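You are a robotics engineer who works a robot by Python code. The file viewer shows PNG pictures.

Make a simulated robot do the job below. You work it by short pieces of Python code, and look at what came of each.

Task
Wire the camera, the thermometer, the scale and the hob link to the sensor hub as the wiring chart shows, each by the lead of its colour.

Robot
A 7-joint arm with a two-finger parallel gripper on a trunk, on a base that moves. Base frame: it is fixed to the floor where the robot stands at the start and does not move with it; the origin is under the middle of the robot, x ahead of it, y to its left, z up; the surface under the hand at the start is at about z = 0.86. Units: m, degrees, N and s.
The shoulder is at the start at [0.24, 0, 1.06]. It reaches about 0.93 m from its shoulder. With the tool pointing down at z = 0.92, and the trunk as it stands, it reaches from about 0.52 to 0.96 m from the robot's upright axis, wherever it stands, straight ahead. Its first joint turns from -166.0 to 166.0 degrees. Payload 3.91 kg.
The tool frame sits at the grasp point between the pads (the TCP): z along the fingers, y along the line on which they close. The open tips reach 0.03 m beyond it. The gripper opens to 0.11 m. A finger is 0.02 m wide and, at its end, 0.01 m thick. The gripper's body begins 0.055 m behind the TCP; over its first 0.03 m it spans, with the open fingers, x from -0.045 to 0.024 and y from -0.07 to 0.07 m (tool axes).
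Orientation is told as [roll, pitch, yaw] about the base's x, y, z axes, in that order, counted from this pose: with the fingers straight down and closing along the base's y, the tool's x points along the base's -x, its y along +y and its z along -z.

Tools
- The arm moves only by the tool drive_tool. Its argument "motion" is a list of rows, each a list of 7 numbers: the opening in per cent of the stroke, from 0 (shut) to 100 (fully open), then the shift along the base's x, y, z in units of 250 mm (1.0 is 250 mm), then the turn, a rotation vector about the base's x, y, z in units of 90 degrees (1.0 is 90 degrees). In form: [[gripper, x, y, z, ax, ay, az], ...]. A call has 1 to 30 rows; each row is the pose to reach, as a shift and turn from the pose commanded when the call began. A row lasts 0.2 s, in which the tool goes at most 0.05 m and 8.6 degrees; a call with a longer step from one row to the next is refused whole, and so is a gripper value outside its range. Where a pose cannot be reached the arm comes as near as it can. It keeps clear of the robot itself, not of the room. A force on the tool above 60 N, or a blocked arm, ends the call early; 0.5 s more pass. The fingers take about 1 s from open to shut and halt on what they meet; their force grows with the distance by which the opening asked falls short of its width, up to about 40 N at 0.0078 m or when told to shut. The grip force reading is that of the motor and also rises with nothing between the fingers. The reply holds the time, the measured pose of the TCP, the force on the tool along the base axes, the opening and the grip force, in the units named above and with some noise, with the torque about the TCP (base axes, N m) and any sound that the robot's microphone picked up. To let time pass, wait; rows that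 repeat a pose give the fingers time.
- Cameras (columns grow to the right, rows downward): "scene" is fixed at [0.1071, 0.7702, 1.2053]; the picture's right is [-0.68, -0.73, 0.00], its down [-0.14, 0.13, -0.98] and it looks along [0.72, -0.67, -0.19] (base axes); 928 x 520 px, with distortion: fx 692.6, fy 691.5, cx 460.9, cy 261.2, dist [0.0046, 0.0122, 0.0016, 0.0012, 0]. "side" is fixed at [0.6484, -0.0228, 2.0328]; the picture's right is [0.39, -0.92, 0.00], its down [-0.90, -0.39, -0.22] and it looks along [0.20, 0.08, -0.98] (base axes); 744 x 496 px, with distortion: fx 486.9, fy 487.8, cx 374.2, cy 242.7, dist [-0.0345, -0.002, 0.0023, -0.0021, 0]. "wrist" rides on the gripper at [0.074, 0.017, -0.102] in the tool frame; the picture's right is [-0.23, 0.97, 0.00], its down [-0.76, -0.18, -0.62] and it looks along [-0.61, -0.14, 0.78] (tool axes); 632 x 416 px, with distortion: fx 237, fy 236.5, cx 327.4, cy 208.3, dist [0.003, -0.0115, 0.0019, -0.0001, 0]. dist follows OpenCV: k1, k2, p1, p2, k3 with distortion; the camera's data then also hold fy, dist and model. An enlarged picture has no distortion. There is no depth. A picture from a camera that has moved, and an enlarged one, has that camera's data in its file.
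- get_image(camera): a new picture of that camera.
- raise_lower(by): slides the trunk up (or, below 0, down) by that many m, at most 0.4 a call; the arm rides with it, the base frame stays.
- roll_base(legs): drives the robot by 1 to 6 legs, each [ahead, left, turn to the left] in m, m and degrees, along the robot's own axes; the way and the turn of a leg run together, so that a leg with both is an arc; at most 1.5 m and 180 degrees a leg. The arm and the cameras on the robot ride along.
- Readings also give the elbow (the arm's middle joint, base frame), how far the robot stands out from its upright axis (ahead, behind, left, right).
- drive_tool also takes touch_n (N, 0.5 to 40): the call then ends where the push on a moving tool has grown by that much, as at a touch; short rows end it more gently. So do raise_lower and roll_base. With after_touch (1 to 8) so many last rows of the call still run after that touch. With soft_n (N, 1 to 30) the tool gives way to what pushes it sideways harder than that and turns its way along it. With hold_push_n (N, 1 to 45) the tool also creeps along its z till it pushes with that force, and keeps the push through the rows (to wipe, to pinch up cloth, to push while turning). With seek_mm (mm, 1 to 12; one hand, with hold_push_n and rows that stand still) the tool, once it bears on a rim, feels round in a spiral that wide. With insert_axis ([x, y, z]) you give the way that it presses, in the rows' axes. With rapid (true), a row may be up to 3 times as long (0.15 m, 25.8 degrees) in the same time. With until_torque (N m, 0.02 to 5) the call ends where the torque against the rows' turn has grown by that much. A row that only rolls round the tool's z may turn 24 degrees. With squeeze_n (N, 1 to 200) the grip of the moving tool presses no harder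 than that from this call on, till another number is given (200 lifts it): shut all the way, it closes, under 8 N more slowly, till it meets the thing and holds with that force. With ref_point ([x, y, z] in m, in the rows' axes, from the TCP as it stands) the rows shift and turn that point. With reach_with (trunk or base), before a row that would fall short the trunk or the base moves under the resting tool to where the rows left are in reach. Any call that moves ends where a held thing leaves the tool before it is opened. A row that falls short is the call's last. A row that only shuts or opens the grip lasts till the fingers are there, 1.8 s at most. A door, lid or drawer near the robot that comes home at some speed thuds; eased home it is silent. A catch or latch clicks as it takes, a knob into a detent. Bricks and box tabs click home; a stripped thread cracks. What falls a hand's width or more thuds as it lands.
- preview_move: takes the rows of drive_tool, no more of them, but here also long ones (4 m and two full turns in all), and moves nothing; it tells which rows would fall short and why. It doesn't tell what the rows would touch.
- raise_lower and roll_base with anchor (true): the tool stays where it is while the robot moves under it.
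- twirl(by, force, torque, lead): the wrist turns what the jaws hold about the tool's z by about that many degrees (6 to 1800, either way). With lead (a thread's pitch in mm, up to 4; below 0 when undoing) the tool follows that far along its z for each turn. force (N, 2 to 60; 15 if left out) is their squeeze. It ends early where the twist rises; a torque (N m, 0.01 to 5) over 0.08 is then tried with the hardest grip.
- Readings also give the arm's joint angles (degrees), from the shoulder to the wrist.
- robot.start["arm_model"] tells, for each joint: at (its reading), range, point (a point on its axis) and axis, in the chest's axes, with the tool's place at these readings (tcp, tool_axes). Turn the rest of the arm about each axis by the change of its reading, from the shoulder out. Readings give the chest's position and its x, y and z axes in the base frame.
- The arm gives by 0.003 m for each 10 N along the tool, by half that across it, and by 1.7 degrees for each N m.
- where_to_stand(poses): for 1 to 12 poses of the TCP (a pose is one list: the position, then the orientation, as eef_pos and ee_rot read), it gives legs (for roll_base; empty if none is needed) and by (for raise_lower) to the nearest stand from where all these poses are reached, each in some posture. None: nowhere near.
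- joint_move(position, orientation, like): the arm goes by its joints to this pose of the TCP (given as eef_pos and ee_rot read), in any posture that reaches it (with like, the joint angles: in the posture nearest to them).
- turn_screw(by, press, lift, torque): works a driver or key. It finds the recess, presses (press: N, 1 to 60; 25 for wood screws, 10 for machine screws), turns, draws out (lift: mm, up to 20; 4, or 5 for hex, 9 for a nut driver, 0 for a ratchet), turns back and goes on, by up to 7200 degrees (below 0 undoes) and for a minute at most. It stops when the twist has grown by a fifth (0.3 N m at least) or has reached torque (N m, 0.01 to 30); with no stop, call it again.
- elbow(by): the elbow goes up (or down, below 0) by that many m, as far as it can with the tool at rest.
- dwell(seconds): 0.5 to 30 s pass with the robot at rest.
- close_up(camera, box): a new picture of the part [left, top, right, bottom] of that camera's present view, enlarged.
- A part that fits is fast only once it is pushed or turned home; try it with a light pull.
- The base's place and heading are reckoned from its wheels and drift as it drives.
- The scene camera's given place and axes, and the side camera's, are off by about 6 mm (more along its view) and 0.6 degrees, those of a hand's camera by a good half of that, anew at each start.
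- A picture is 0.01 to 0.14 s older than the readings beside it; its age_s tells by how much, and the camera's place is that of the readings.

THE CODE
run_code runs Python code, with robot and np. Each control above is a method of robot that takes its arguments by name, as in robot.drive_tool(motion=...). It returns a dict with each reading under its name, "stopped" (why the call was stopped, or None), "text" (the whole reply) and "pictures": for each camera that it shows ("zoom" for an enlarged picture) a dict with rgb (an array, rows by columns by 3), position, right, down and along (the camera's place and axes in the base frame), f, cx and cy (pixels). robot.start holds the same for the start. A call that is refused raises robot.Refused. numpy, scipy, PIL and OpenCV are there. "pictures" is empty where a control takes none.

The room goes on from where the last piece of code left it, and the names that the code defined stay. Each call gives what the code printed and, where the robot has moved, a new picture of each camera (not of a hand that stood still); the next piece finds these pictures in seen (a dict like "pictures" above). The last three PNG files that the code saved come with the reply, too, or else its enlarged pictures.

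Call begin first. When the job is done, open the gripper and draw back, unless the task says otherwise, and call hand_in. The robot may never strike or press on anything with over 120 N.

Request:
begin()

```text
The code runs in /workdir/runs/start0.
time: 0.0
eef_pos: [0.5108, 0.1307, 1.2331]
ee_rot: [0.0, -0.1, 0.0]
force: [-0.4, 1.0, -0.1]
moment: [-0.05, 0.0, 0.01]
width: 0.11
gripper_force: 0.1
joint angles: [42.4, 120.0, -45.9, 107.4, -43.4, 115.2, -91.7]
elbow: [0.4799, -0.1808, 1.2604]
trunk travel left (down, up): [-0.575, 0.107]
robot x, y, heading: [0.0, 0.0005, -0.1]
stands out: [0.568, 0.34, 0.34, 0.34]
chest position: [0.1401, 0.0004, 1.0604]
chest axes: [[1.0, 0.0, 0.0], [0.0, 1.0, 0.0], [0.0, 0.0, 1.0]]
at 0 s; pictures: scene, wrist, side
```

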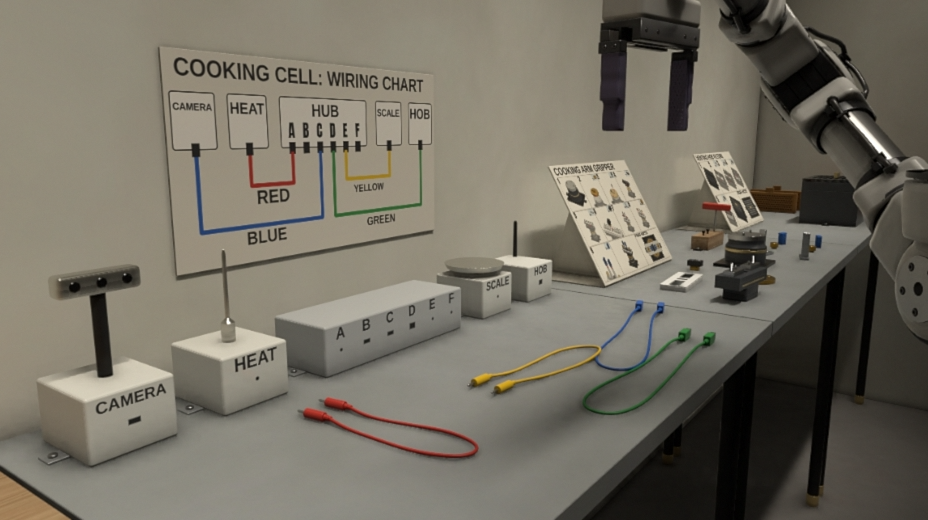

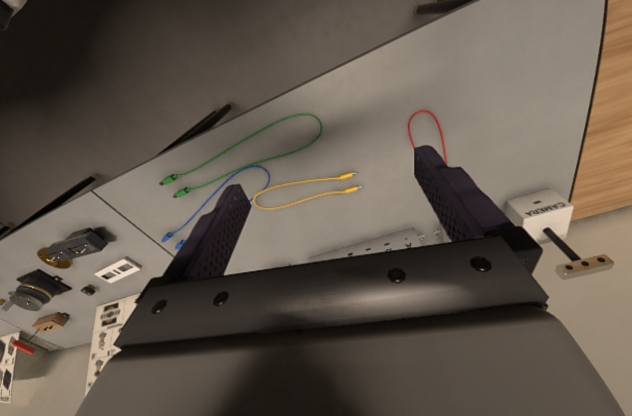

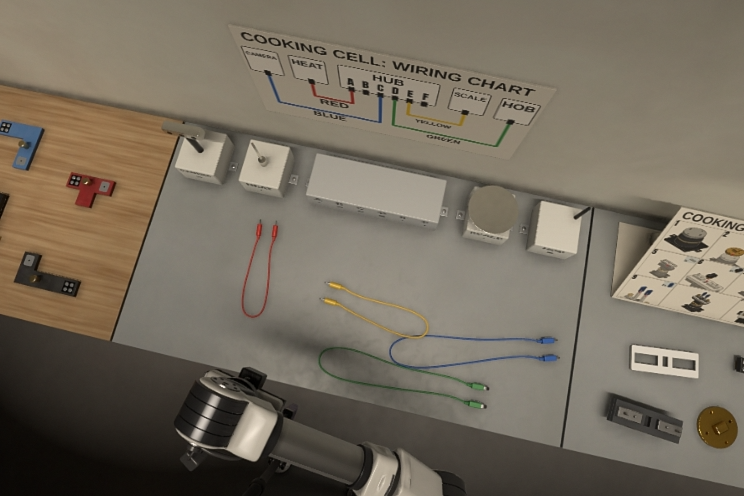

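```python
print(robot.start.keys())
print(robot.start['arm_model'])
for k,p in robot.start['pictures'].items(): print(k,{a:b for a,b in p.items() if a!='rgb'})
a=robot.close_up(camera='scene',box=[150,40,450,290])
b=robot.close_up(camera='scene',box=[260,260,480,385])
c=robot.close_up(camera='scene',box=[20,320,300,480])
print(a['text'])
```

```text
dict_keys(['stopped', 'text', 'time', 'eef_pos', 'ee_rot', 'force', 'moment', 'width', 'gripper_force', 'joint angles', 'elbow', 'trunk travel left (down, up)', 'robot x, y, heading', 'stands out', 'chest position', 'chest axes', 'pictures', 'arm_model'])
{'at': [42.4, 120.04, -45.92, 107.36, -43.41, 115.16, -91.66], 'range': [[-164.0, 164.0], [-66.0, 124.0], [-147.0, 147.0], [2.0, 147.0], [-164.0, 164.0], [-115.0, 115.0], [-172.0, 172.0]], 'point': [[0.1, 0.0, 0.1], [0.1, 0.0, 0.0], [0.169, -0.063, 0.0541], [0.3382, -0.1831, 0.2015], [0.3651, -0.0905, 0.2737], [0.3714, 0.131, 0.3778], [0.3714, 0.131, 0.3078]], 'axis': [[0.0, 0.0, -1.0], [-0.6743, -0.7385, 0.0], [0.6393, -0.5837, 0.5007], [-0.7347, -0.2713, 0.6218], [0.026, 0.9047, 0.4254], [-0.9996, 0.0288, -0.0002], [0.0002, 0.0002, -1.0]], 'slides': [False, False, False, False, False, False, False], 'tcp': [0.3715, 0.131, 0.1728], 'tool_axes': [[-1.0, -0.0001, -0.0002], [-0.0001, 1.0, 0.0002], [0.0002, 0.0002, -1.0]]}
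scene {'position': array([0.1071, 0.7702, 1.2053]), 'right': array([-0.6831, -0.7303,  0.    ]), 'down': array([-0.1362,  0.1274, -0.9825]), 'along': array([ 0.7175, -0.6711, -0.1865]), 'f': 692.6, 'cx': 460.9, 'cy': 261.2, 'fy': 691.5, 'dist': array([0.0046, 0.0122, 0.0016, 0.0012, 0.    ]), 'model': 'radial', 'age_s': 0.067}
wrist {'position': array([0.4395, 0.1474, 1.3353]), 'right': array([ 0.2265,  0.974 , -0.0017]), 'down': array([ 0.7616, -0.176 ,  0.6237]), 'along': array([ 0.6072, -0.1425, -0.7817]), 'f': 237.0, 'cx': 327.4, 'cy': 208.3, 'fy': 236.5, 'dist': array([ 0.003 , -0.0115,  0.0019, -0.0001,  0.    ]), 'model': 'radial', 'age_s': 0.026}
side {'position': array([ 0.6484, -0.0228,  2.0328]), 'right': array([ 0.3945, -0.9189,  0.    ]), 'down': array([-0.8974, -0.3852, -0.2153]), 'along': array([ 0.1978,  0.0849, -0.9765]), 'f': 486.9, 'cx': 374.2, 'cy': 242.7, 'fy': 487.8, 'dist': array([-0.0345, -0.002 ,  0.0023, -0.0021,  0.    ]), 'model': 'radial', 'age_s': 0.088}
2.07 times; it has an f, cx and cy of its own
at 0 s; pictures: 002_zoom.png, 003_zoom.png, 004_zoom.png
```

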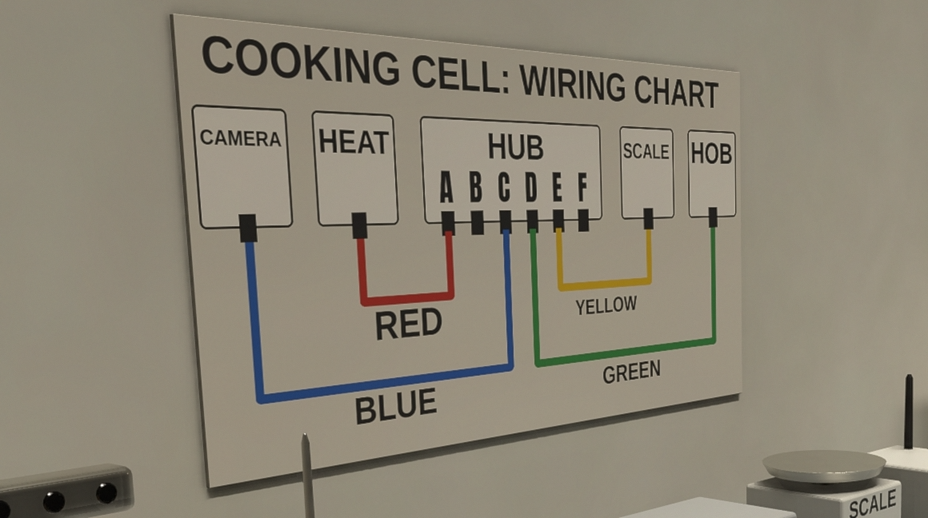

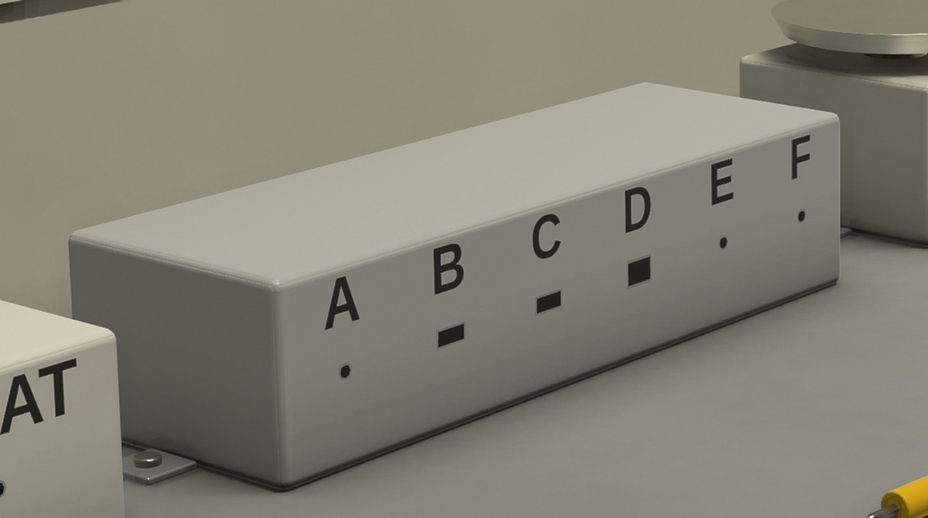

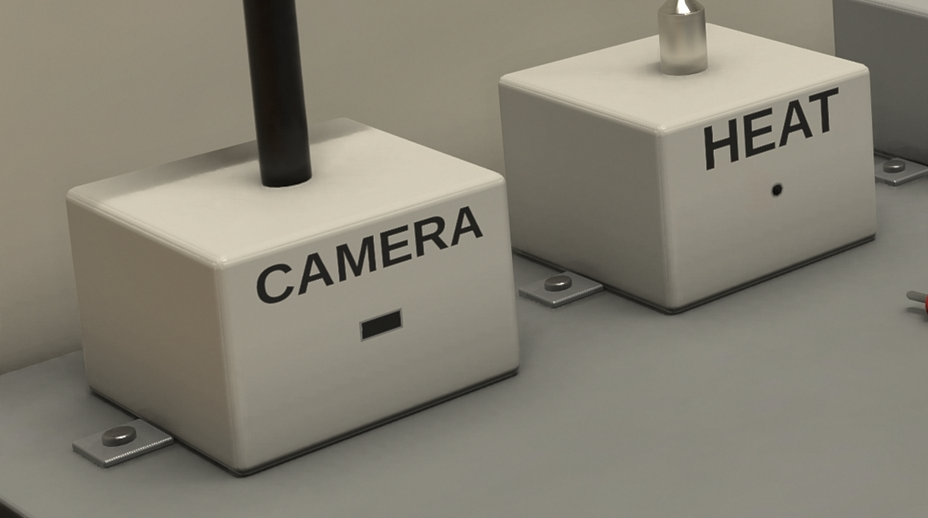

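```python
a=robot.close_up(camera='scene',box=[420,230,575,330])
b=robot.close_up(camera='scene',box=[600,280,755,365])
c=robot.close_up(camera='scene',box=[285,350,535,440])
```

```text
at 0 s; pictures: 005_zoom.png, 006_zoom.png, 007_zoom.png
```

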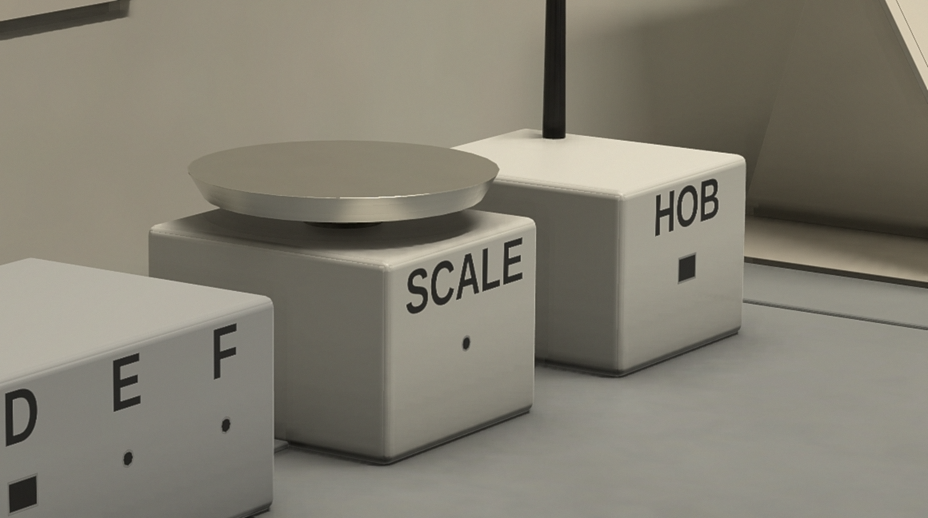

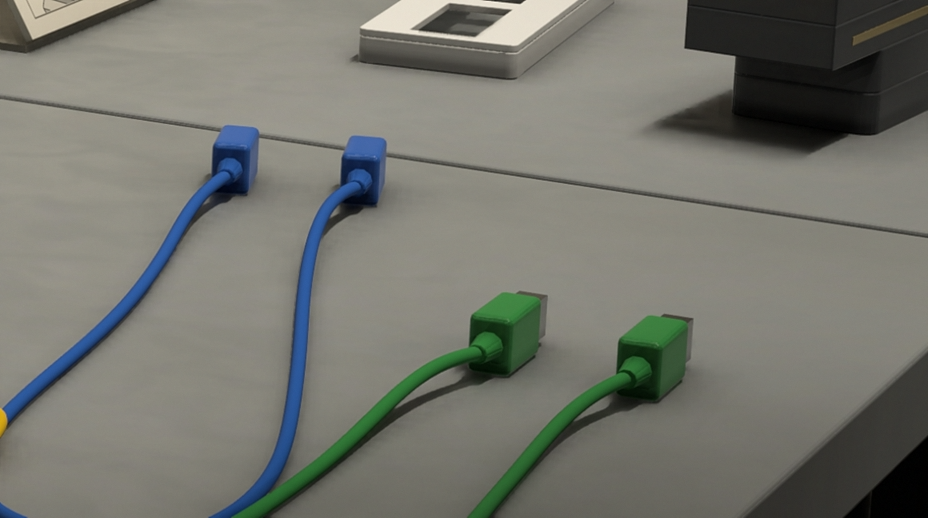

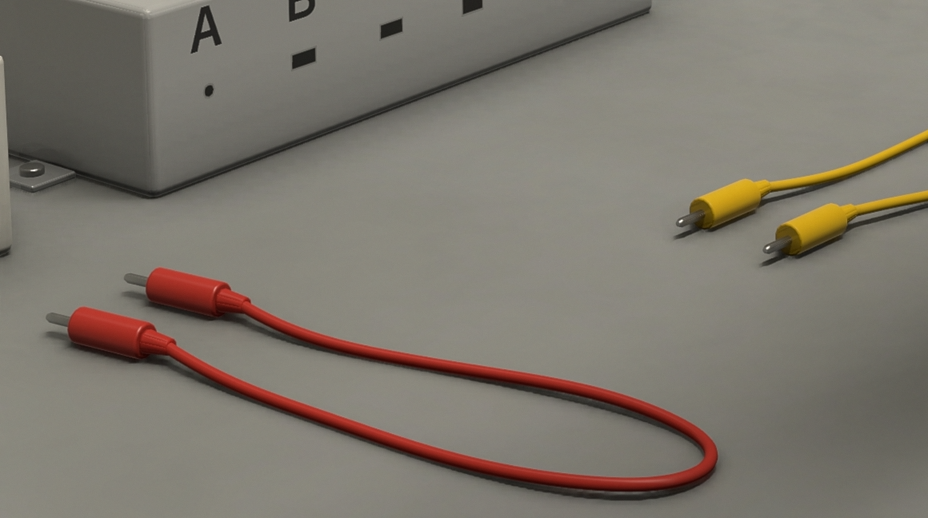

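```python
a=robot.close_up(camera='side',box=[440,310,590,420])
b=robot.close_up(camera='side',box=[220,200,400,330])
c=robot.close_up(camera='side',box=[290,260,590,440])
```

```text
at 0 s; pictures: 008_zoom.png, 009_zoom.png, 010_zoom.png
```

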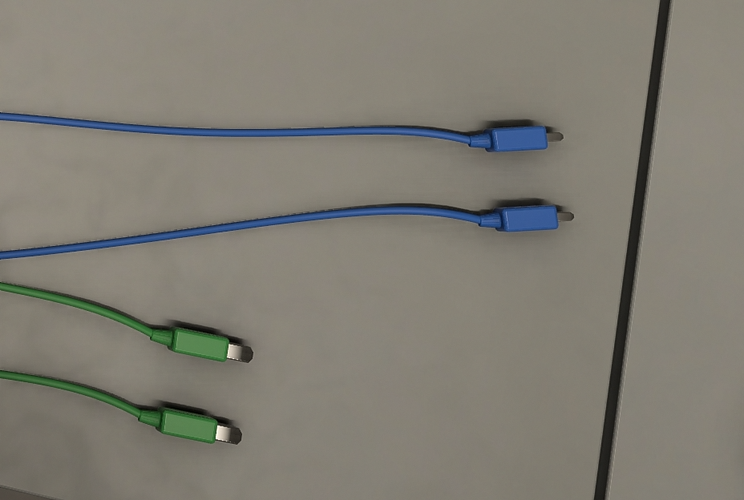

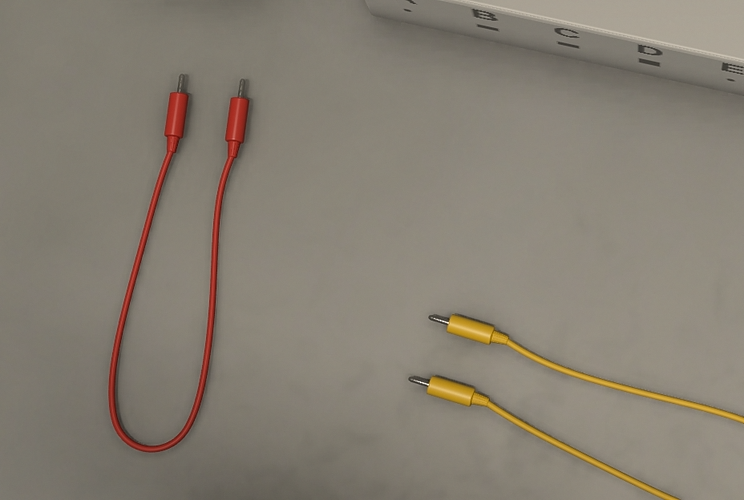

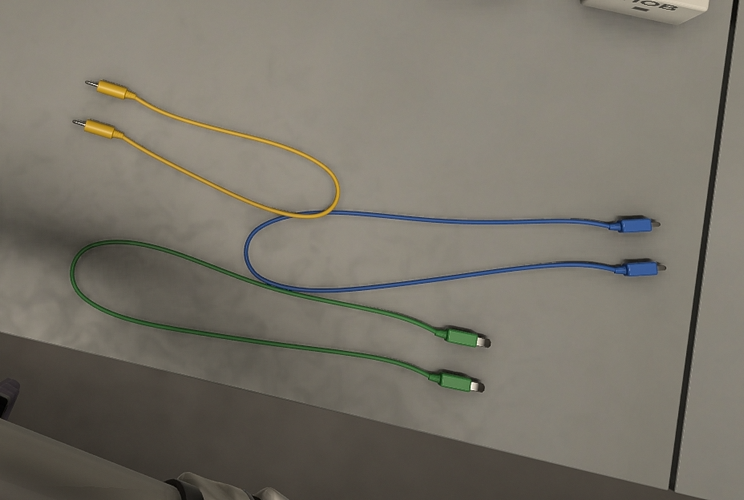

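```python
import cv2
from PIL import Image, ImageDraw
from scipy.spatial.transform import Rotation as Rot
np.set_printoptions(precision=4,suppress=True,linewidth=160)
def Kof(p): return np.array([[p['f'],0,p['cx']],[0,p.get('fy',p['f']),p['cy']],[0,0,1.]])
def Dof(p): return np.array(p['dist'],float) if p.get('dist') is not None else np.zeros(5)
def Rof(p):
    R=np.array([p['right'],p['down'],p['along']],float).T
    u,s,vt=np.linalg.svd(R); return u@vt
def ray(p,uv):
    n=cv2.undistortPoints(np.array([[uv]],float),Kof(p),Dof(p))[0,0]
    d=Rof(p)@np.array([n[0],n[1],1.]); return np.array(p['position'],float),d/np.linalg.norm(d)
def proj(p,X):
    X=np.atleast_2d(np.array(X,float)); c=(X-p['position'])@Rof(p)
    return cv2.projectPoints(c,np.zeros(3),np.zeros(3),Kof(p),Dof(p))[0][:,0].squeeze()
def onz(p,uv,z):
    o,d=ray(p,uv); return o+d*(z-o[2])/d[2]
def onplane(p,uv,P,n):
    o,d=ray(p,uv); return o+d*np.dot(np.array(P)-o,n)/np.dot(d,n)
def tri(obs):
    A=np.zeros((3,3));b=np.zeros(3);rs=[]
    for p,uv in obs:
        o,d=ray(p,uv);M=np.eye(3)-np.outer(d,d);A+=M;b+=M@o;rs.append((o,M))
    X=np.linalg.solve(A,b); return X,[round(float(np.linalg.norm(M@(X-o))),4) for o,M in rs]
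def zoom(cam,box):
    return robot.close_up(camera=cam,box=[int(v) for v in box])['pictures']['zoom']
S0=robot.start['pictures']['scene'];T0=robot.start['pictures']['side'];W0=robot.start['pictures']['wrist']
zs=zoom('side',[295,140,455,240]); zs2=zoom('side',[165,110,305,210]); zs3=zoom('side',[450,175,600,275])
print({a:b for a,b in zs.items() if a!='rgb'})
for n,s,t in [('r1',(317,414),(259,231)),('r2',(337,404),(275,232)),('y1',(481,379),(335,285)),('y2',(505,386),(330,301)),('b1',(639,305),(546,341)),('b2',(660,307),(548,358)),('g1',(685,333),(479,386)),('g2',(709,338),(475,404))]:
    print(n,tri([(S0,s),(T0,t)]))
```

```text
{'position': array([ 0.6484, -0.0228,  2.0328]), 'right': array([ 0.3945, -0.9189,  0.    ]), 'down': array([-0.8974, -0.3852, -0.2153]), 'along': array([ 0.1978,  0.0849, -0.9765]), 'f': 2256.9, 'cx': 367.6, 'cy': 495.1, 'age_s': 0.088}
r1 (array([0.8021, 0.3548, 0.8653]), [0.0034, 0.0034])
r2 (array([0.8156, 0.3176, 0.8636]), [0.0033, 0.0033])
y1 (array([0.7532, 0.1255, 0.8656]), [0.0017, 0.0017])
y2 (array([0.7132, 0.1204, 0.8654]), [0.0012, 0.0012])
b1 (array([ 0.8293, -0.3864,  0.8679]), [0.0027, 0.0027])
b2 (array([ 0.794 , -0.4038,  0.8675]), [0.0025, 0.0025])
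g1 (array([ 0.6708, -0.2767,  0.8682]), [0.0017, 0.0017])
g2 (array([ 0.6304, -0.2824,  0.8674]), [0.0021, 0.0021])
at 0 s; pictures: 011_zoom.png, 012_zoom.png, 013_zoom.png
```

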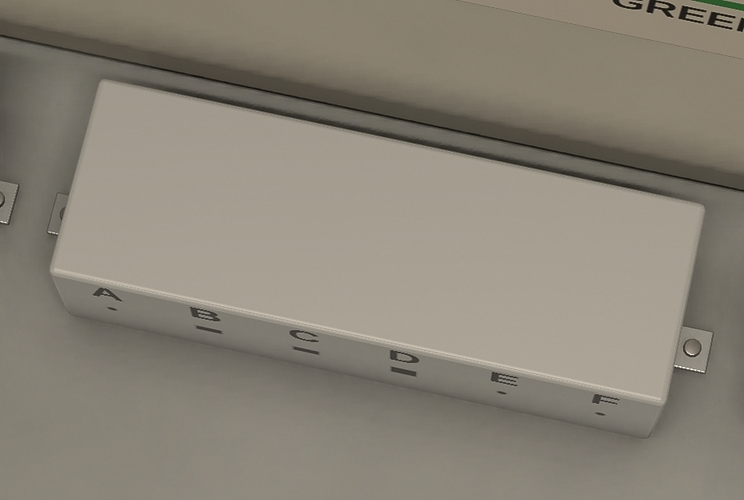

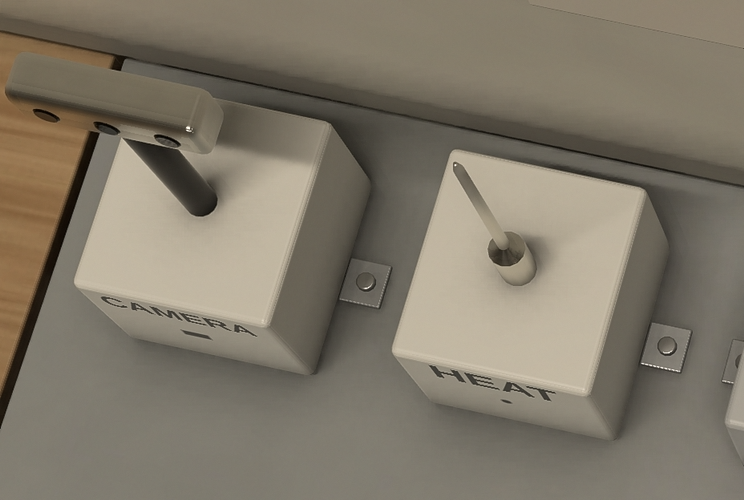

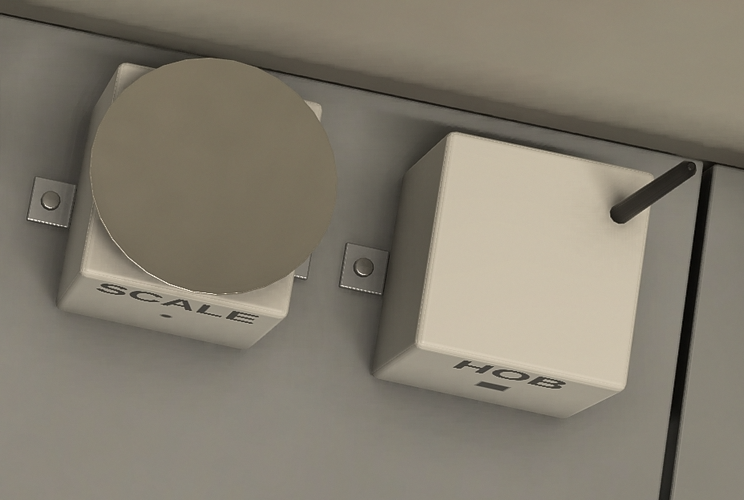

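```python
zh=zoom('scene',[260,260,480,385]); zc=zoom('scene',[20,320,300,480]); zr=zoom('scene',[420,230,575,330])
pts={'A':[(zh,(345,371)),(zs,(112,308.5))],'B':[(zh,(451,335.5)),(zs,(209,329.5))],'C':[(zh,(548.5,301.5)),(zs,(306,350.5))],'D':[(zh,(639,270.5)),(zs,(403.5,371.5))],'E':[(zh,(723.5,242.5)),(zs,(501.5,392.5))],'F':[(zh,(801.5,216)),(zs,(600,413.5))],
'cam':[(zc,(381,324)),(zs2,(197,334.5))],'heat':[(zc,(777,189.5)),(zs2,(506,401))],'scale':[(zr,(466,343)),(zs3,(166,315.5))],'hob':[(zr,(687,268.5)),(zs3,(493,386))],
'hubTL':[(zh,(276,285)),(zs,(52,270))],'hubTR':[(zh,(838,117)),(zs,(666,401))],'hubBackL':[(zh,(70,236)),(zs,(101,81))],'hubBackR':[(zh,(645,83)),(zs,(704,206))],
'camTL':[(zc,(218,265)),(zs2,(76,285))],'camTR':[(zc,(503,177)),(zs2,(269,327))],'heatTL':[(zc,(660,131)),(zs2,(393,352))],'heatTR':[(zc,(868,67)),(zs2,(587,394))],
'scTL':[(zr,(386,266)),(zs3,(82,273))],'scTR':[(zr,(534,221)),(zs3,(288,318))],'hobTL':[(zr,(622,195)),(zs3,(417,345))],'hobTR':[(zr,(744,157)),(zs3,(625,390))]}
G={}
for k,v in pts.items():
    G[k],e=tri(v); print(k,G[k],e)
for a,b in [('A','F'),('cam','hob'),('hubTL','hubTR'),('camTL','camTR'),('heatTL','heatTR'),('scTL','scTR'),('hobTL','hobTR')]:
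    d=G[a]-G[b]; print(a,b,np.linalg.norm(d),np.degrees(np.arctan2(-d[0],d[1])))
```

```text
A [0.9202 0.2417 0.894 ] [0.0027, 0.0027]
B [0.93   0.19   0.8937] [0.0026, 0.0026]
C [0.9396 0.1385 0.8939] [0.0026, 0.0026]
D [0.9492 0.087  0.8939] [0.0025, 0.0025]
E [0.9589 0.0353 0.8936] [0.0023, 0.0023]
F [ 0.9687 -0.0163  0.8934] [0.0022, 0.0022]
cam [0.8637 0.5434 0.8944] [0.0033, 0.0033]
heat [0.8933 0.3854 0.8942] [0.0028, 0.0028]
scale [ 0.9959 -0.1606  0.8931] [0.0022, 0.0022]
hob [ 1.0261 -0.3205  0.8923] [0.0021, 0.0021]
hubTL [0.9178 0.2697 0.9311] [0.0024, 0.0024]
hubTR [ 0.9774 -0.0449  0.9301] [0.0019, 0.0019]
hubBackL [1.0215 0.2901 0.9311] [0.0026, 0.0026]
hubBackR [ 1.0814 -0.0243  0.9313] [0.0023, 0.0023]
camTL [0.8562 0.5917 0.9309] [0.0037, 0.0037]
camTR [0.8742 0.4954 0.9313] [0.0039, 0.0039]
heatTL [0.8862 0.4336 0.9312] [0.0031, 0.0031]
heatTR [0.9038 0.3377 0.9318] [0.0028, 0.0028]
scTL [ 0.9884 -0.1116  0.9306] [0.0024, 0.0024]
scTR [ 1.007  -0.2095  0.9303] [0.0029, 0.0029]
hobTL [ 1.0181 -0.2708  0.9305] [0.0021, 0.0021]
hobTR [ 1.0367 -0.3683  0.9305] [0.0025, 0.0025]
A F 0.2624931550698532 10.637704910391903
cam hob 0.8789918737617984 10.650302510709112
hubTL hubTR 0.3202136204157229 10.721658578554807
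camTL camTR 0.09802101207752488 10.614943499859665
heatTL heatTR 0.09748357377834764 10.412803175315235
scTL scTR 0.09966617347281567 10.742196929113645
hobTL hobTR 0.0991764592244567 10.780396524400155
at 0 s; pictures: 014_zoom.png, 015_zoom.png, 016_zoom.png
```

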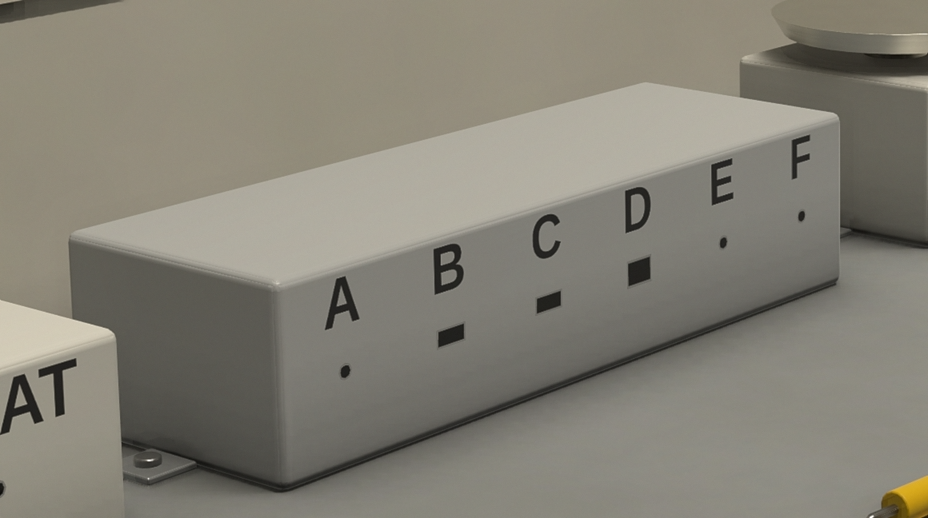

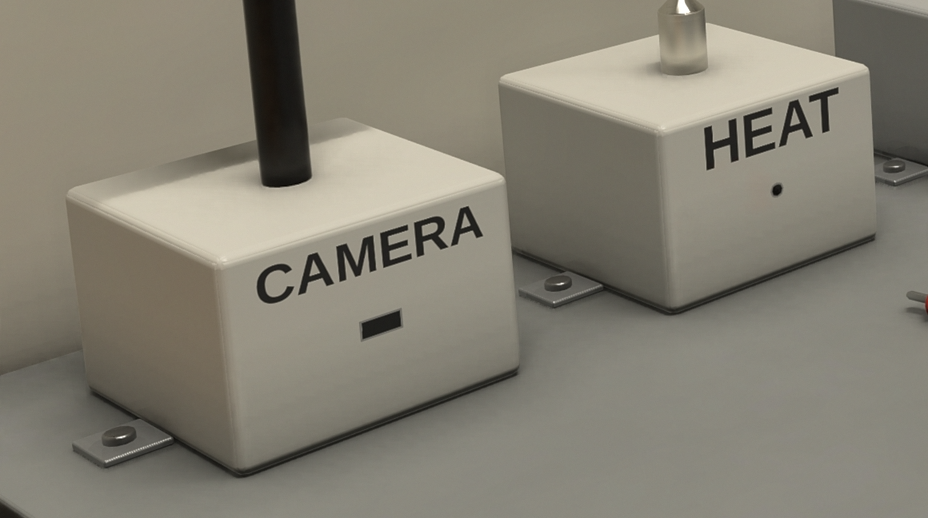

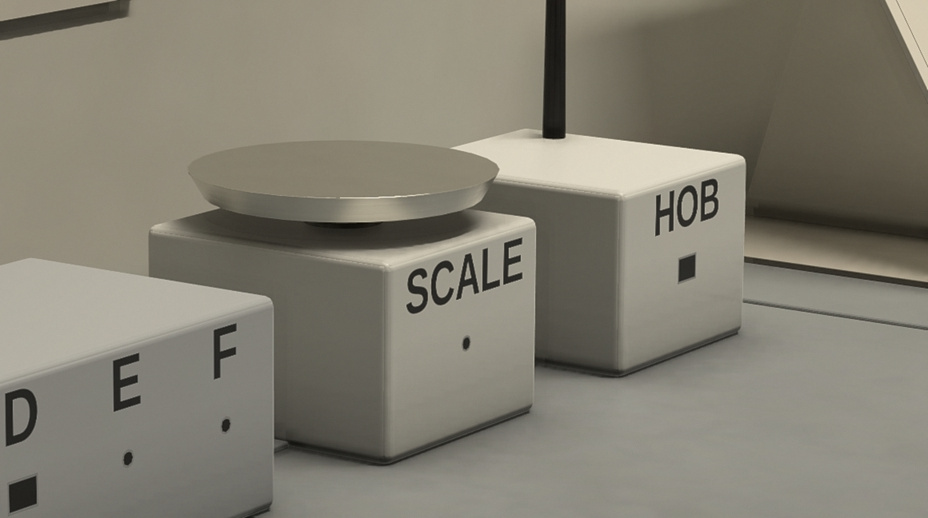

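```python
th=np.radians(10.65); N=np.array([np.cos(th),np.sin(th),0]); Tt=np.array([-np.sin(th),np.cos(th),0]); Z=np.array([0,0,1.])
def crop(p,box,s,name):
    im=Image.fromarray(np.asarray(p['rgb']).astype('uint8')).crop([int(v) for v in box]); im=im.resize((im.width*s,im.height*s),Image.BICUBIC); im.save(name); return im
z1=zoom('scene',[335,310,445,372])
print(z1['f'],z1['rgb'].shape)
z2=zoom('scene',[665,315,735,355])
z3=zoom('side',[455,370,505,415])
```

```text
5792.7 (518, 928, 3)
at 0 s; pictures: 017_zoom.png, 018_zoom.png, 019_zoom.png
```

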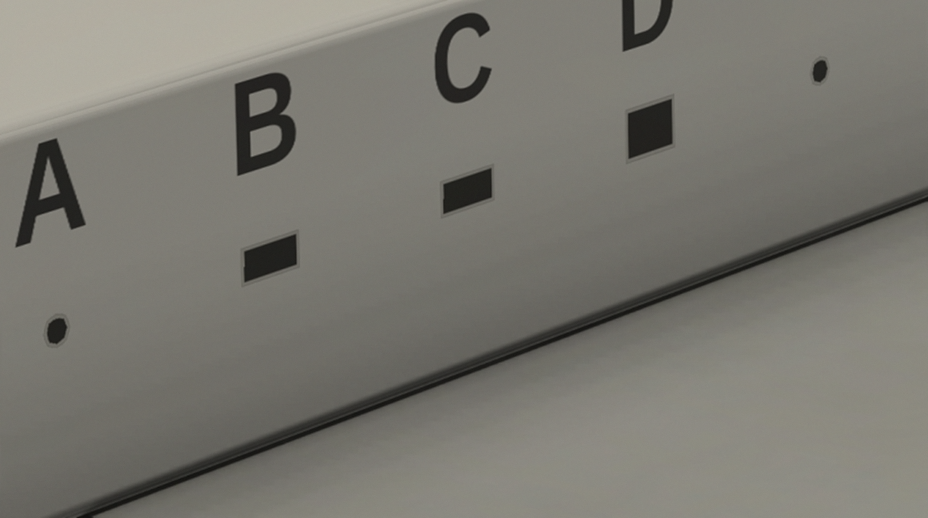

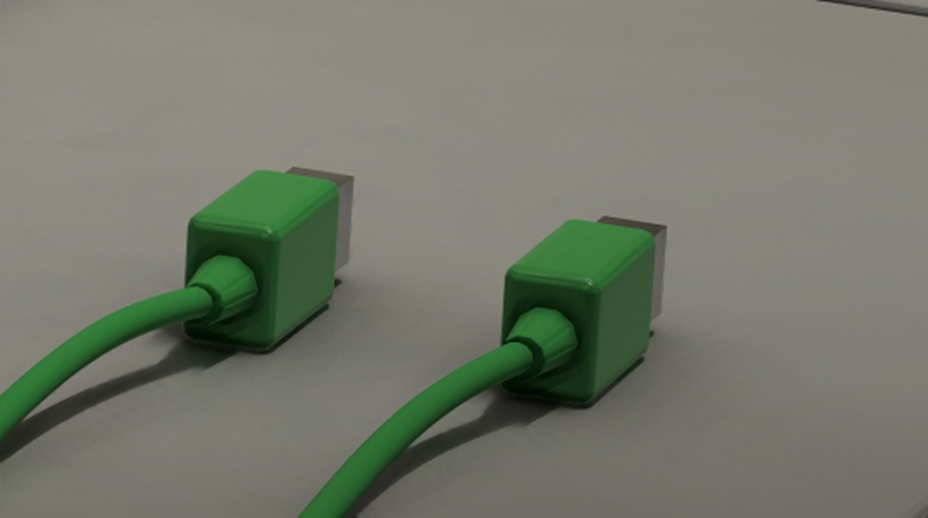

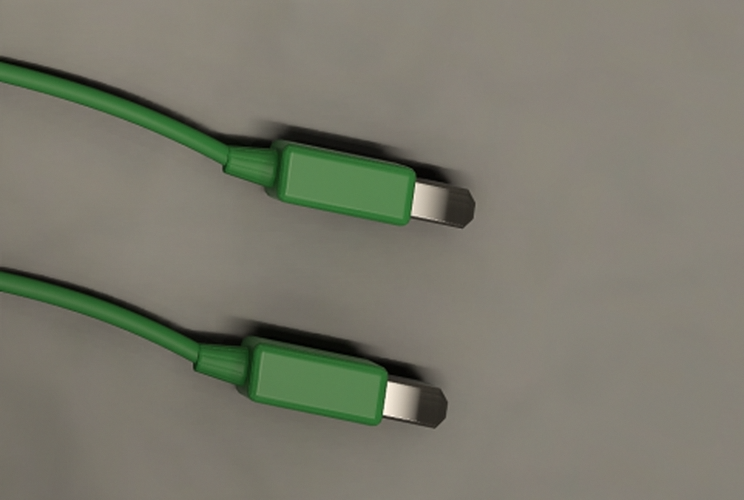

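```python
def face(p,uv,P=None):
    X=onplane(p,uv,G['C'] if P is None else P,N); return np.array([X@N,X@Tt,X[2]])
for n,c in {'A':[(47,330),(66,330),(57,317),(57,344)],'B':[(244,252),(296,234),(296,264),(245,283)],'C':[(443,184),(491,169),(492,197),(444,214)],'D':[(628,112),(672,99),(672,144),(629,158)]}.items():
    f=np.array([face(z1,u) for u in c]); print(n,(f-f.mean(0))*1000)
print('green side',z3['f'])
for a,b,z,n in [((287,143),(278,203),0.875,'w'),((283,173),(412,196),0.875,'L'),((415,183),(410,218),0.872,'tongue w'),((412,200),(474,209),0.87,'tongue L'),((227,158),(277,167),0.867,'boot')]:
    print(n,np.linalg.norm(onz(z3,a,z)-onz(z3,b,z))*1000)
d=np.linalg.norm(np.array([0.67,-0.265,0.867])-z2['position']); dd=(np.array([0.67,-0.265,0.867])-z2['position'])@z2['along']
print(dd/z2['f']*1000, 'mm/px; body h',(352-235)*dd/z2['f']*1000,'tongue h',(268-177)*dd/z2['f']*1000)
z4=zoom('side',[525,328,570,368]); z5=zoom('scene',[620,293,675,323]); z6=zoom('side',[245,212,295,248])
```

```text
A [[ 0.      2.2645  0.639 ]
 [ 0.     -2.1562 -0.5203]
 [ 0.     -0.1597  2.3273]
 [ 0.      0.0514 -2.446 ]]
B [[ 0.      6.6004  2.8073]
 [ 0.     -6.6787  2.8413]
 [ 0.     -6.4831 -2.7118]
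 [ 0.      6.5614 -2.9369]]
C [[ 0.      6.6843  2.9498]
 [ 0.     -6.5668  2.6714]
 [ 0.     -6.6973 -2.7858]
 [ 0.      6.5798 -2.8354]]
D [[ 0.      6.5323  4.7431]
 [-0.     -6.5686  4.3445]
 [ 0.     -6.3954 -4.6514]
 [ 0.      6.4317 -4.4361]]
green side 5345.3
w 12.25638730453446
L 27.04188987495201
tongue w 7.150056629796435
tongue L 12.990862368273774
boot 10.572009397406871
0.12985651911468812 mm/px; body h 15.193212736418513 tongue h 11.816943239436622
at 0 s; pictures: 020_zoom.png, 021_zoom.png, 022_zoom.png
```

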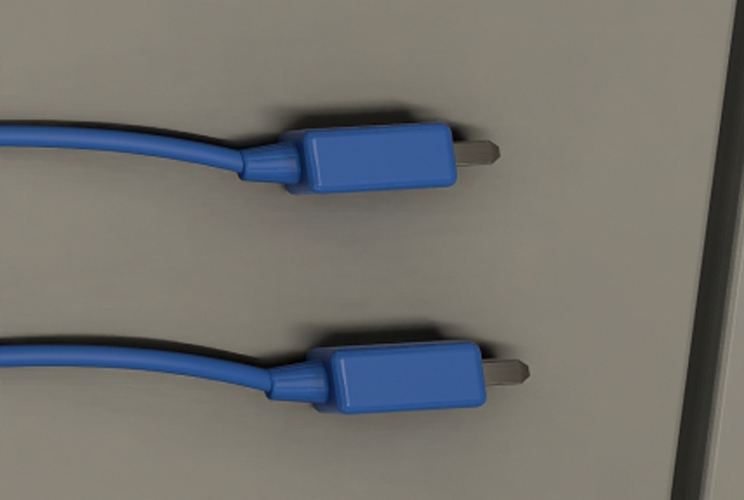

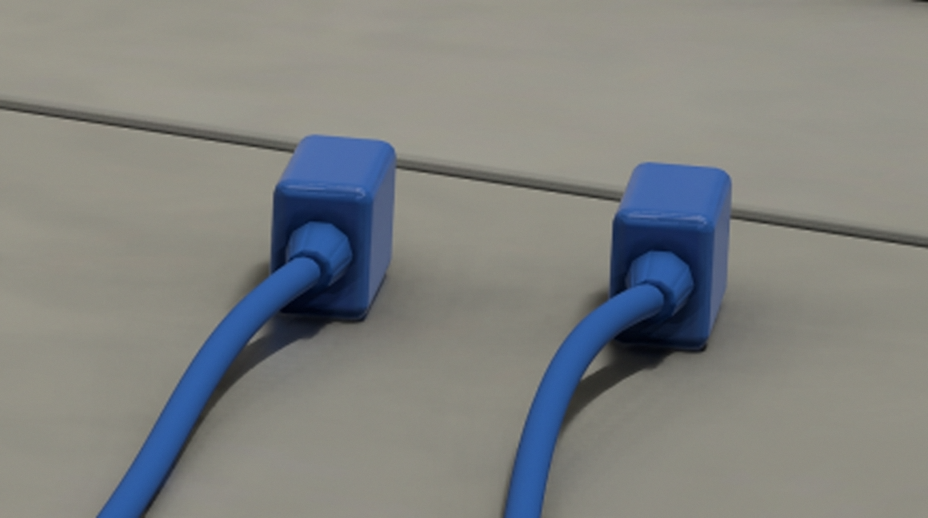

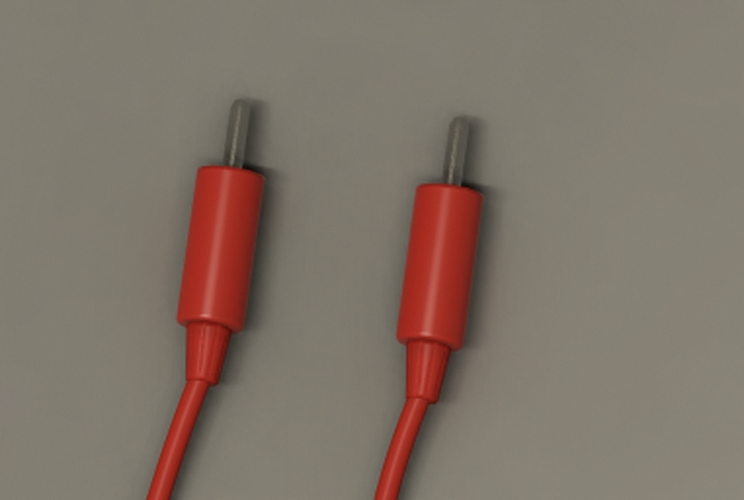

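```python
R0=np.diag([-1.,1,-1])
def Rt(rpy): return Rot.from_euler('xyz',rpy,degrees=True).as_matrix()@R0
def rpy_of(R): return Rot.from_matrix(R@R0).as_euler('xyz',degrees=True)
def W(u,v,z): return u*N+v*Tt+z*Z
def UV(X): X=np.array(X); return np.array([X@N,X@Tt,X[2]])
class St: pass
st=St(); st.last=robot.start; st.grip=100.
st.p=np.array(robot.start['eef_pos']); st.R=Rt(robot.start['ee_rot'])
def upd(r):
    st.last=r; return r
def meas(r=None):
    r=r or st.last; return np.array(r['eef_pos'],float),Rt(r['ee_rot'])
def sync(): st.p,st.R=meas()
def show(r=None,tag=''):
    r=r or st.last
    f=np.array(r['force'])
    print(tag,'t',r['time'],'uvz',UV(r['eef_pos']),'rot',r['ee_rot'],'F(uvz)',np.round(UV(f),1),'M',r['moment'],'w',r['width'],'gf',r['gripper_force'],'q',r['joint angles'],'STOP:'+str(r['stopped']) if r['stopped'] else '', 'sound:'+str(r['sound']) if r.get('sound') else '')
def mkrows(wps,step=0.03,astep=6.,grip=None):
    g=st.grip if grip is None else grip
    rows=[];p0,Ra=st.p,st.R
    for p,R in wps:
        rv=Rot.from_matrix(R@Ra.T).as_rotvec()
        n=max(1,int(np.ceil(max(np.linalg.norm(p-p0)/step,np.degrees(np.linalg.norm(rv))/astep)-1e-9)))
        for i in range(1,n+1):
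            s=i/n; rows.append((p0+(p-p0)*s,Rot.from_rotvec(rv*s).as_matrix()@Ra))
        p0,Ra=p,R
    return rows
def enc(rows,g):
    return [[float(g)]+[float(x) for x in (p-st.p)/0.25]+[float(x) for x in Rot.from_matrix(R@st.R.T).as_rotvec()/(np.pi/2)] for p,R in rows]
def path(wps,step=0.03,astep=6.,grip=None,hold=0,**kw):
    if grip is not None: st.grip=grip
    rows=mkrows(wps,step,astep); rows+= [rows[-1]]*hold
    while rows:
        ch,rows=rows[:30],rows[30:]
        r=upd(robot.drive_tool(motion=enc(ch,st.grip),**kw))
        pm,Rm=meas()
        if r['stopped']:
            sync(); print('!! stopped:',r['stopped']); return r
        st.p,st.R=ch[-1]
        if np.linalg.norm(pm-st.p)>0.008:
            print('!! off by',pm-st.p, r['text']); sync(); return r
    return r
def go(p=None,R=None,**kw):
    p=st.p if p is None else np.array(p,float)
    R=st.R if R is None else (Rt(R) if np.ndim(R)==1 else R)
    return path([(p,R)],**kw)
def prev(wps):
    r=robot.preview_move(motion=enc(wps,st.grip)); print(r['text'])
def setgrip(width_or_pct,**kw):
    st.grip=width_or_pct
    return upd(robot.drive_tool(motion=[[float(st.grip),0,0,0,0,0,0]],**kw))
print({k:UV(v) for k,v in G.items()})
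prev([(W(0.80,0.05,1.02),Rt([0,-30,10.65]))])
for k in ['cam','heat','A','E','scale','hob']:
    print(k); prev([(W(0.80,0.05,1.02),Rt([0,-30,10.65])),(G[k]-0.035*N+0.02*Z,Rt([0,-30,10.65]))])
```

```text
{'A': array([0.9491, 0.0675, 0.894 ]), 'B': array([0.9491, 0.0149, 0.8937]), 'C': array([ 0.949 , -0.0375,  0.8939]), 'D': array([ 0.9489, -0.09  ,  0.8939]), 'E': array([ 0.9489, -0.1425,  0.8936]), 'F': array([ 0.949 , -0.195 ,  0.8934]), 'cam': array([0.9492, 0.3744, 0.8944]), 'heat': array([0.9491, 0.2136, 0.8942]), 'scale': array([ 0.9491, -0.3419,  0.8931]), 'hob': array([ 0.9492, -0.5046,  0.8923]), 'hubTL': array([0.9518, 0.0955, 0.9311]), 'hubTR': array([ 0.9522, -0.2247,  0.9301]), 'hubBackL': array([1.0575, 0.0963, 0.9311]), 'hubBackR': array([ 1.0583, -0.2238,  0.9313]), 'camTL': array([0.9508, 0.4233, 0.9309]), 'camTR': array([0.9507, 0.3253, 0.9313]), 'heatTL': array([0.9511, 0.2624, 0.9312]), 'heatTR': array([0.9507, 0.1649, 0.9318]), 'scTL': array([ 0.9508, -0.2923,  0.9306]), 'scTR': array([ 0.9509, -0.392 ,  0.9303]), 'hobTL': array([ 0.9505, -0.4543,  0.9305]), 'hobTR': array([ 0.9507, -0.5535,  0.9305])}
every row is in reach
cam
every row is in reach
heat
every row is in reach
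A
every row is in reach
E
every row is in reach
scale
would fall short: row 2 (row 2: joint 7 at its end (1 is at the shoulder); short by 0.011 m and 0.0 degrees; another posture of the arm reaches the last pose; with reach_with the robot looks for a place from which the rows are in reach)
hob
would fall short: row 2 (row 2: joint 7 at its end (1 is at the shoulder); short by 0.163 m and 0.0 degrees; no clear posture reaches the last pose from here; it does with the base 0.1 m ahead and 0.0 to the left; it does with the tool turned by [-14.0, -24.0, -11.0] degrees about the base axes; with reach_with the robot looks for a place from which the rows are in reach)
at 0 s; pictures: scene, wrist, side
```

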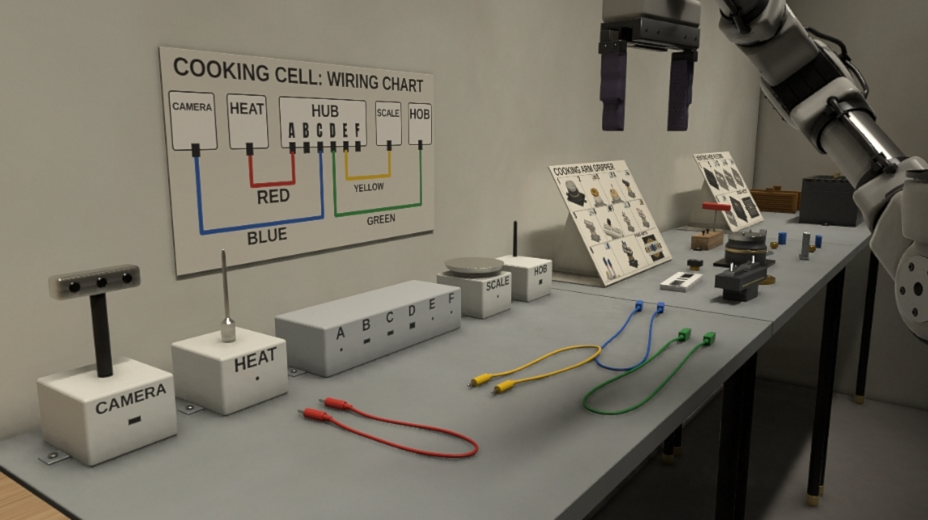

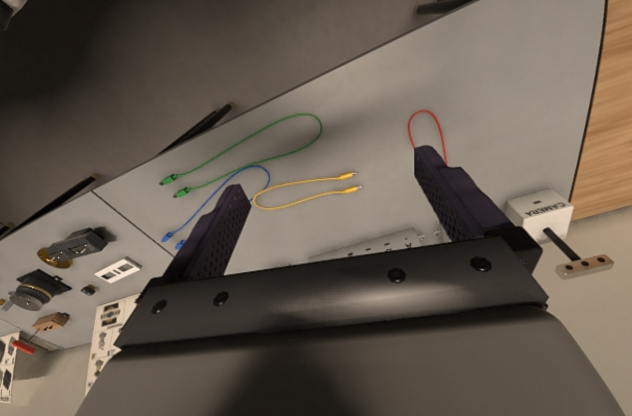

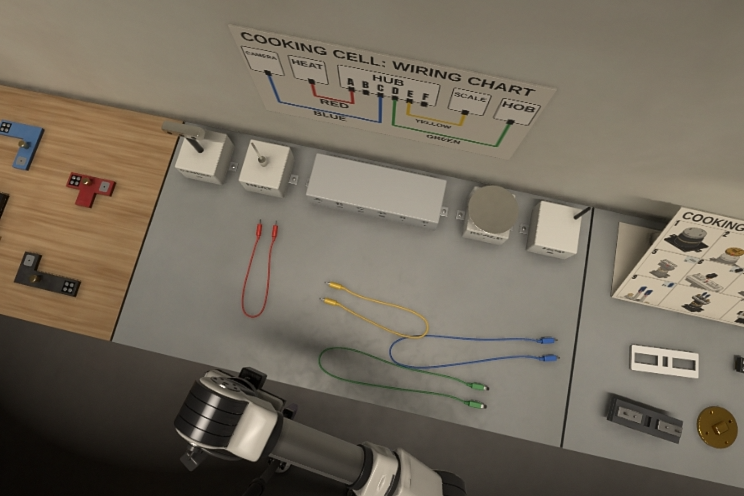

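```python
r=go(W(0.82,0.0,1.0),[0,-30,10.65],step=0.04,hold=2); show(); print(r['text']); print(r['pictures'].keys())
```

```text
t 2.5 uvz [0.8199 0.0007 0.9977] rot [-0.2, -29.8, 10.8] F(uvz) [ 0.3 -0.3  0. ] M [0.02, -0.03, -0.01] w 0.11 gf 0.1 q [36.9, 98.3, -79.4, 104.1, -104.5, 82.2, -122.0]  
time: 2.5
eef_pos: [0.8056, 0.1522, 0.9977]
ee_rot: [-0.2, -29.8, 10.8]
force: [0.3, -0.2, 0.0]
mean force: [1.04, -0.04, -0.58]
moment: [0.02, -0.03, -0.01]
width: 0.11
gripper_force: 0.1
joint angles: [36.9, 98.3, -79.4, 104.1, -104.5, 82.2, -122.0]
elbow: [0.5448, -0.185, 1.1196]
joints allow a turn about the tool's z of: [310.0, -50.0]
trunk travel left (down, up): [-0.575, 0.107]
robot x, y, heading: [0.0, 0.0005, -0.1]
stands out: [0.84, 0.34, 0.34, 0.34]
chest position: [0.1399, 0.0004, 1.0607]
chest axes: [[1.0, 0.0, 0.0002], [0.0, 1.0, 0.0], [-0.0002, 0.0, 1.0]]
dict_keys([])
at 3 s; pictures: scene, wrist, side
```

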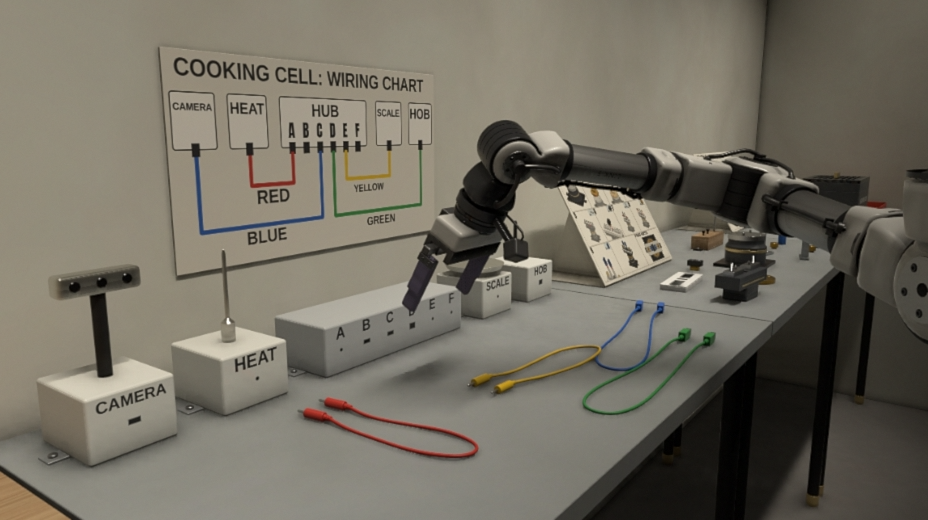

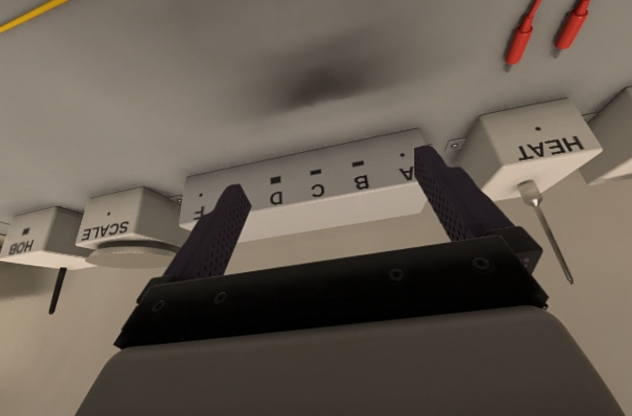

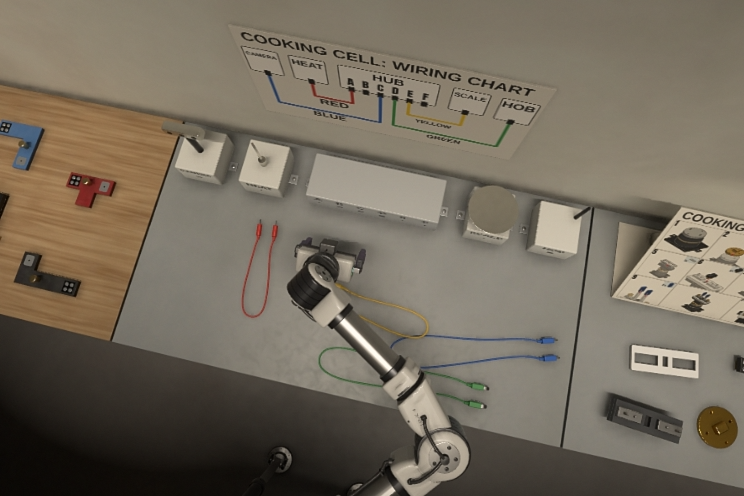

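```python
for i in range(4):
    r=robot.get_image(camera='wrist'); p=r['pictures']['wrist']; print(r.get('eef_pos'),r.get('ee_rot'),p['position'],p['along'],p['right'],r.get('force'))
r=upd(robot.dwell(seconds=1)); show()
print(r['text'])
za=zoom('scene',[380,200,560,320]); zb=zoom('wrist',[150,110,470,300])
```

```text
None None [0.6922 0.1473 1.0514] [ 0.9264  0.0301 -0.3756] [0.0124 0.9938 0.1101] None
None None [0.6922 0.1473 1.0514] [ 0.9264  0.0301 -0.3756] [0.0124 0.9938 0.1101] None
None None [0.6922 0.1473 1.0514] [ 0.9264  0.0301 -0.3756] [0.0124 0.9938 0.1101] None
None None [0.6922 0.1473 1.0514] [ 0.9264  0.0301 -0.3756] [0.0124 0.9938 0.1101] None
 t 3.5 uvz [0.8199 0.0006 0.9978] rot [-0.2, -29.9, 10.8] F(uvz) [-0.1  0.   0.3] M [0.05, -0.01, 0.02] w 0.11 gf 0.0 q [37.0, 98.4, -79.4, 104.2, -104.6, 82.1, -121.9]  
time: 3.5
eef_pos: [0.8057, 0.1521, 0.9978]
ee_rot: [-0.2, -29.9, 10.8]
force: [-0.1, 0.0, 0.3]
mean force: [0.0, 0.0, 0.08]
moment: [0.05, -0.01, 0.02]
width: 0.11
gripper_force: 0.0
joint angles: [37.0, 98.4, -79.4, 104.2, -104.6, 82.1, -121.9]
elbow: [0.5448, -0.185, 1.1196]
trunk travel left (down, up): [-0.575, 0.107]
robot x, y, heading: [0.0, 0.0005, -0.1]
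stands out: [0.84, 0.34, 0.34, 0.34]
chest position: [0.1401, 0.0004, 1.0607]
chest axes: [[1.0, 0.0, 0.0], [0.0, 1.0, 0.0], [0.0, 0.0, 1.0]]
at 4 s; pictures: scene, wrist, side, 038_zoom.png, 039_zoom.png
```

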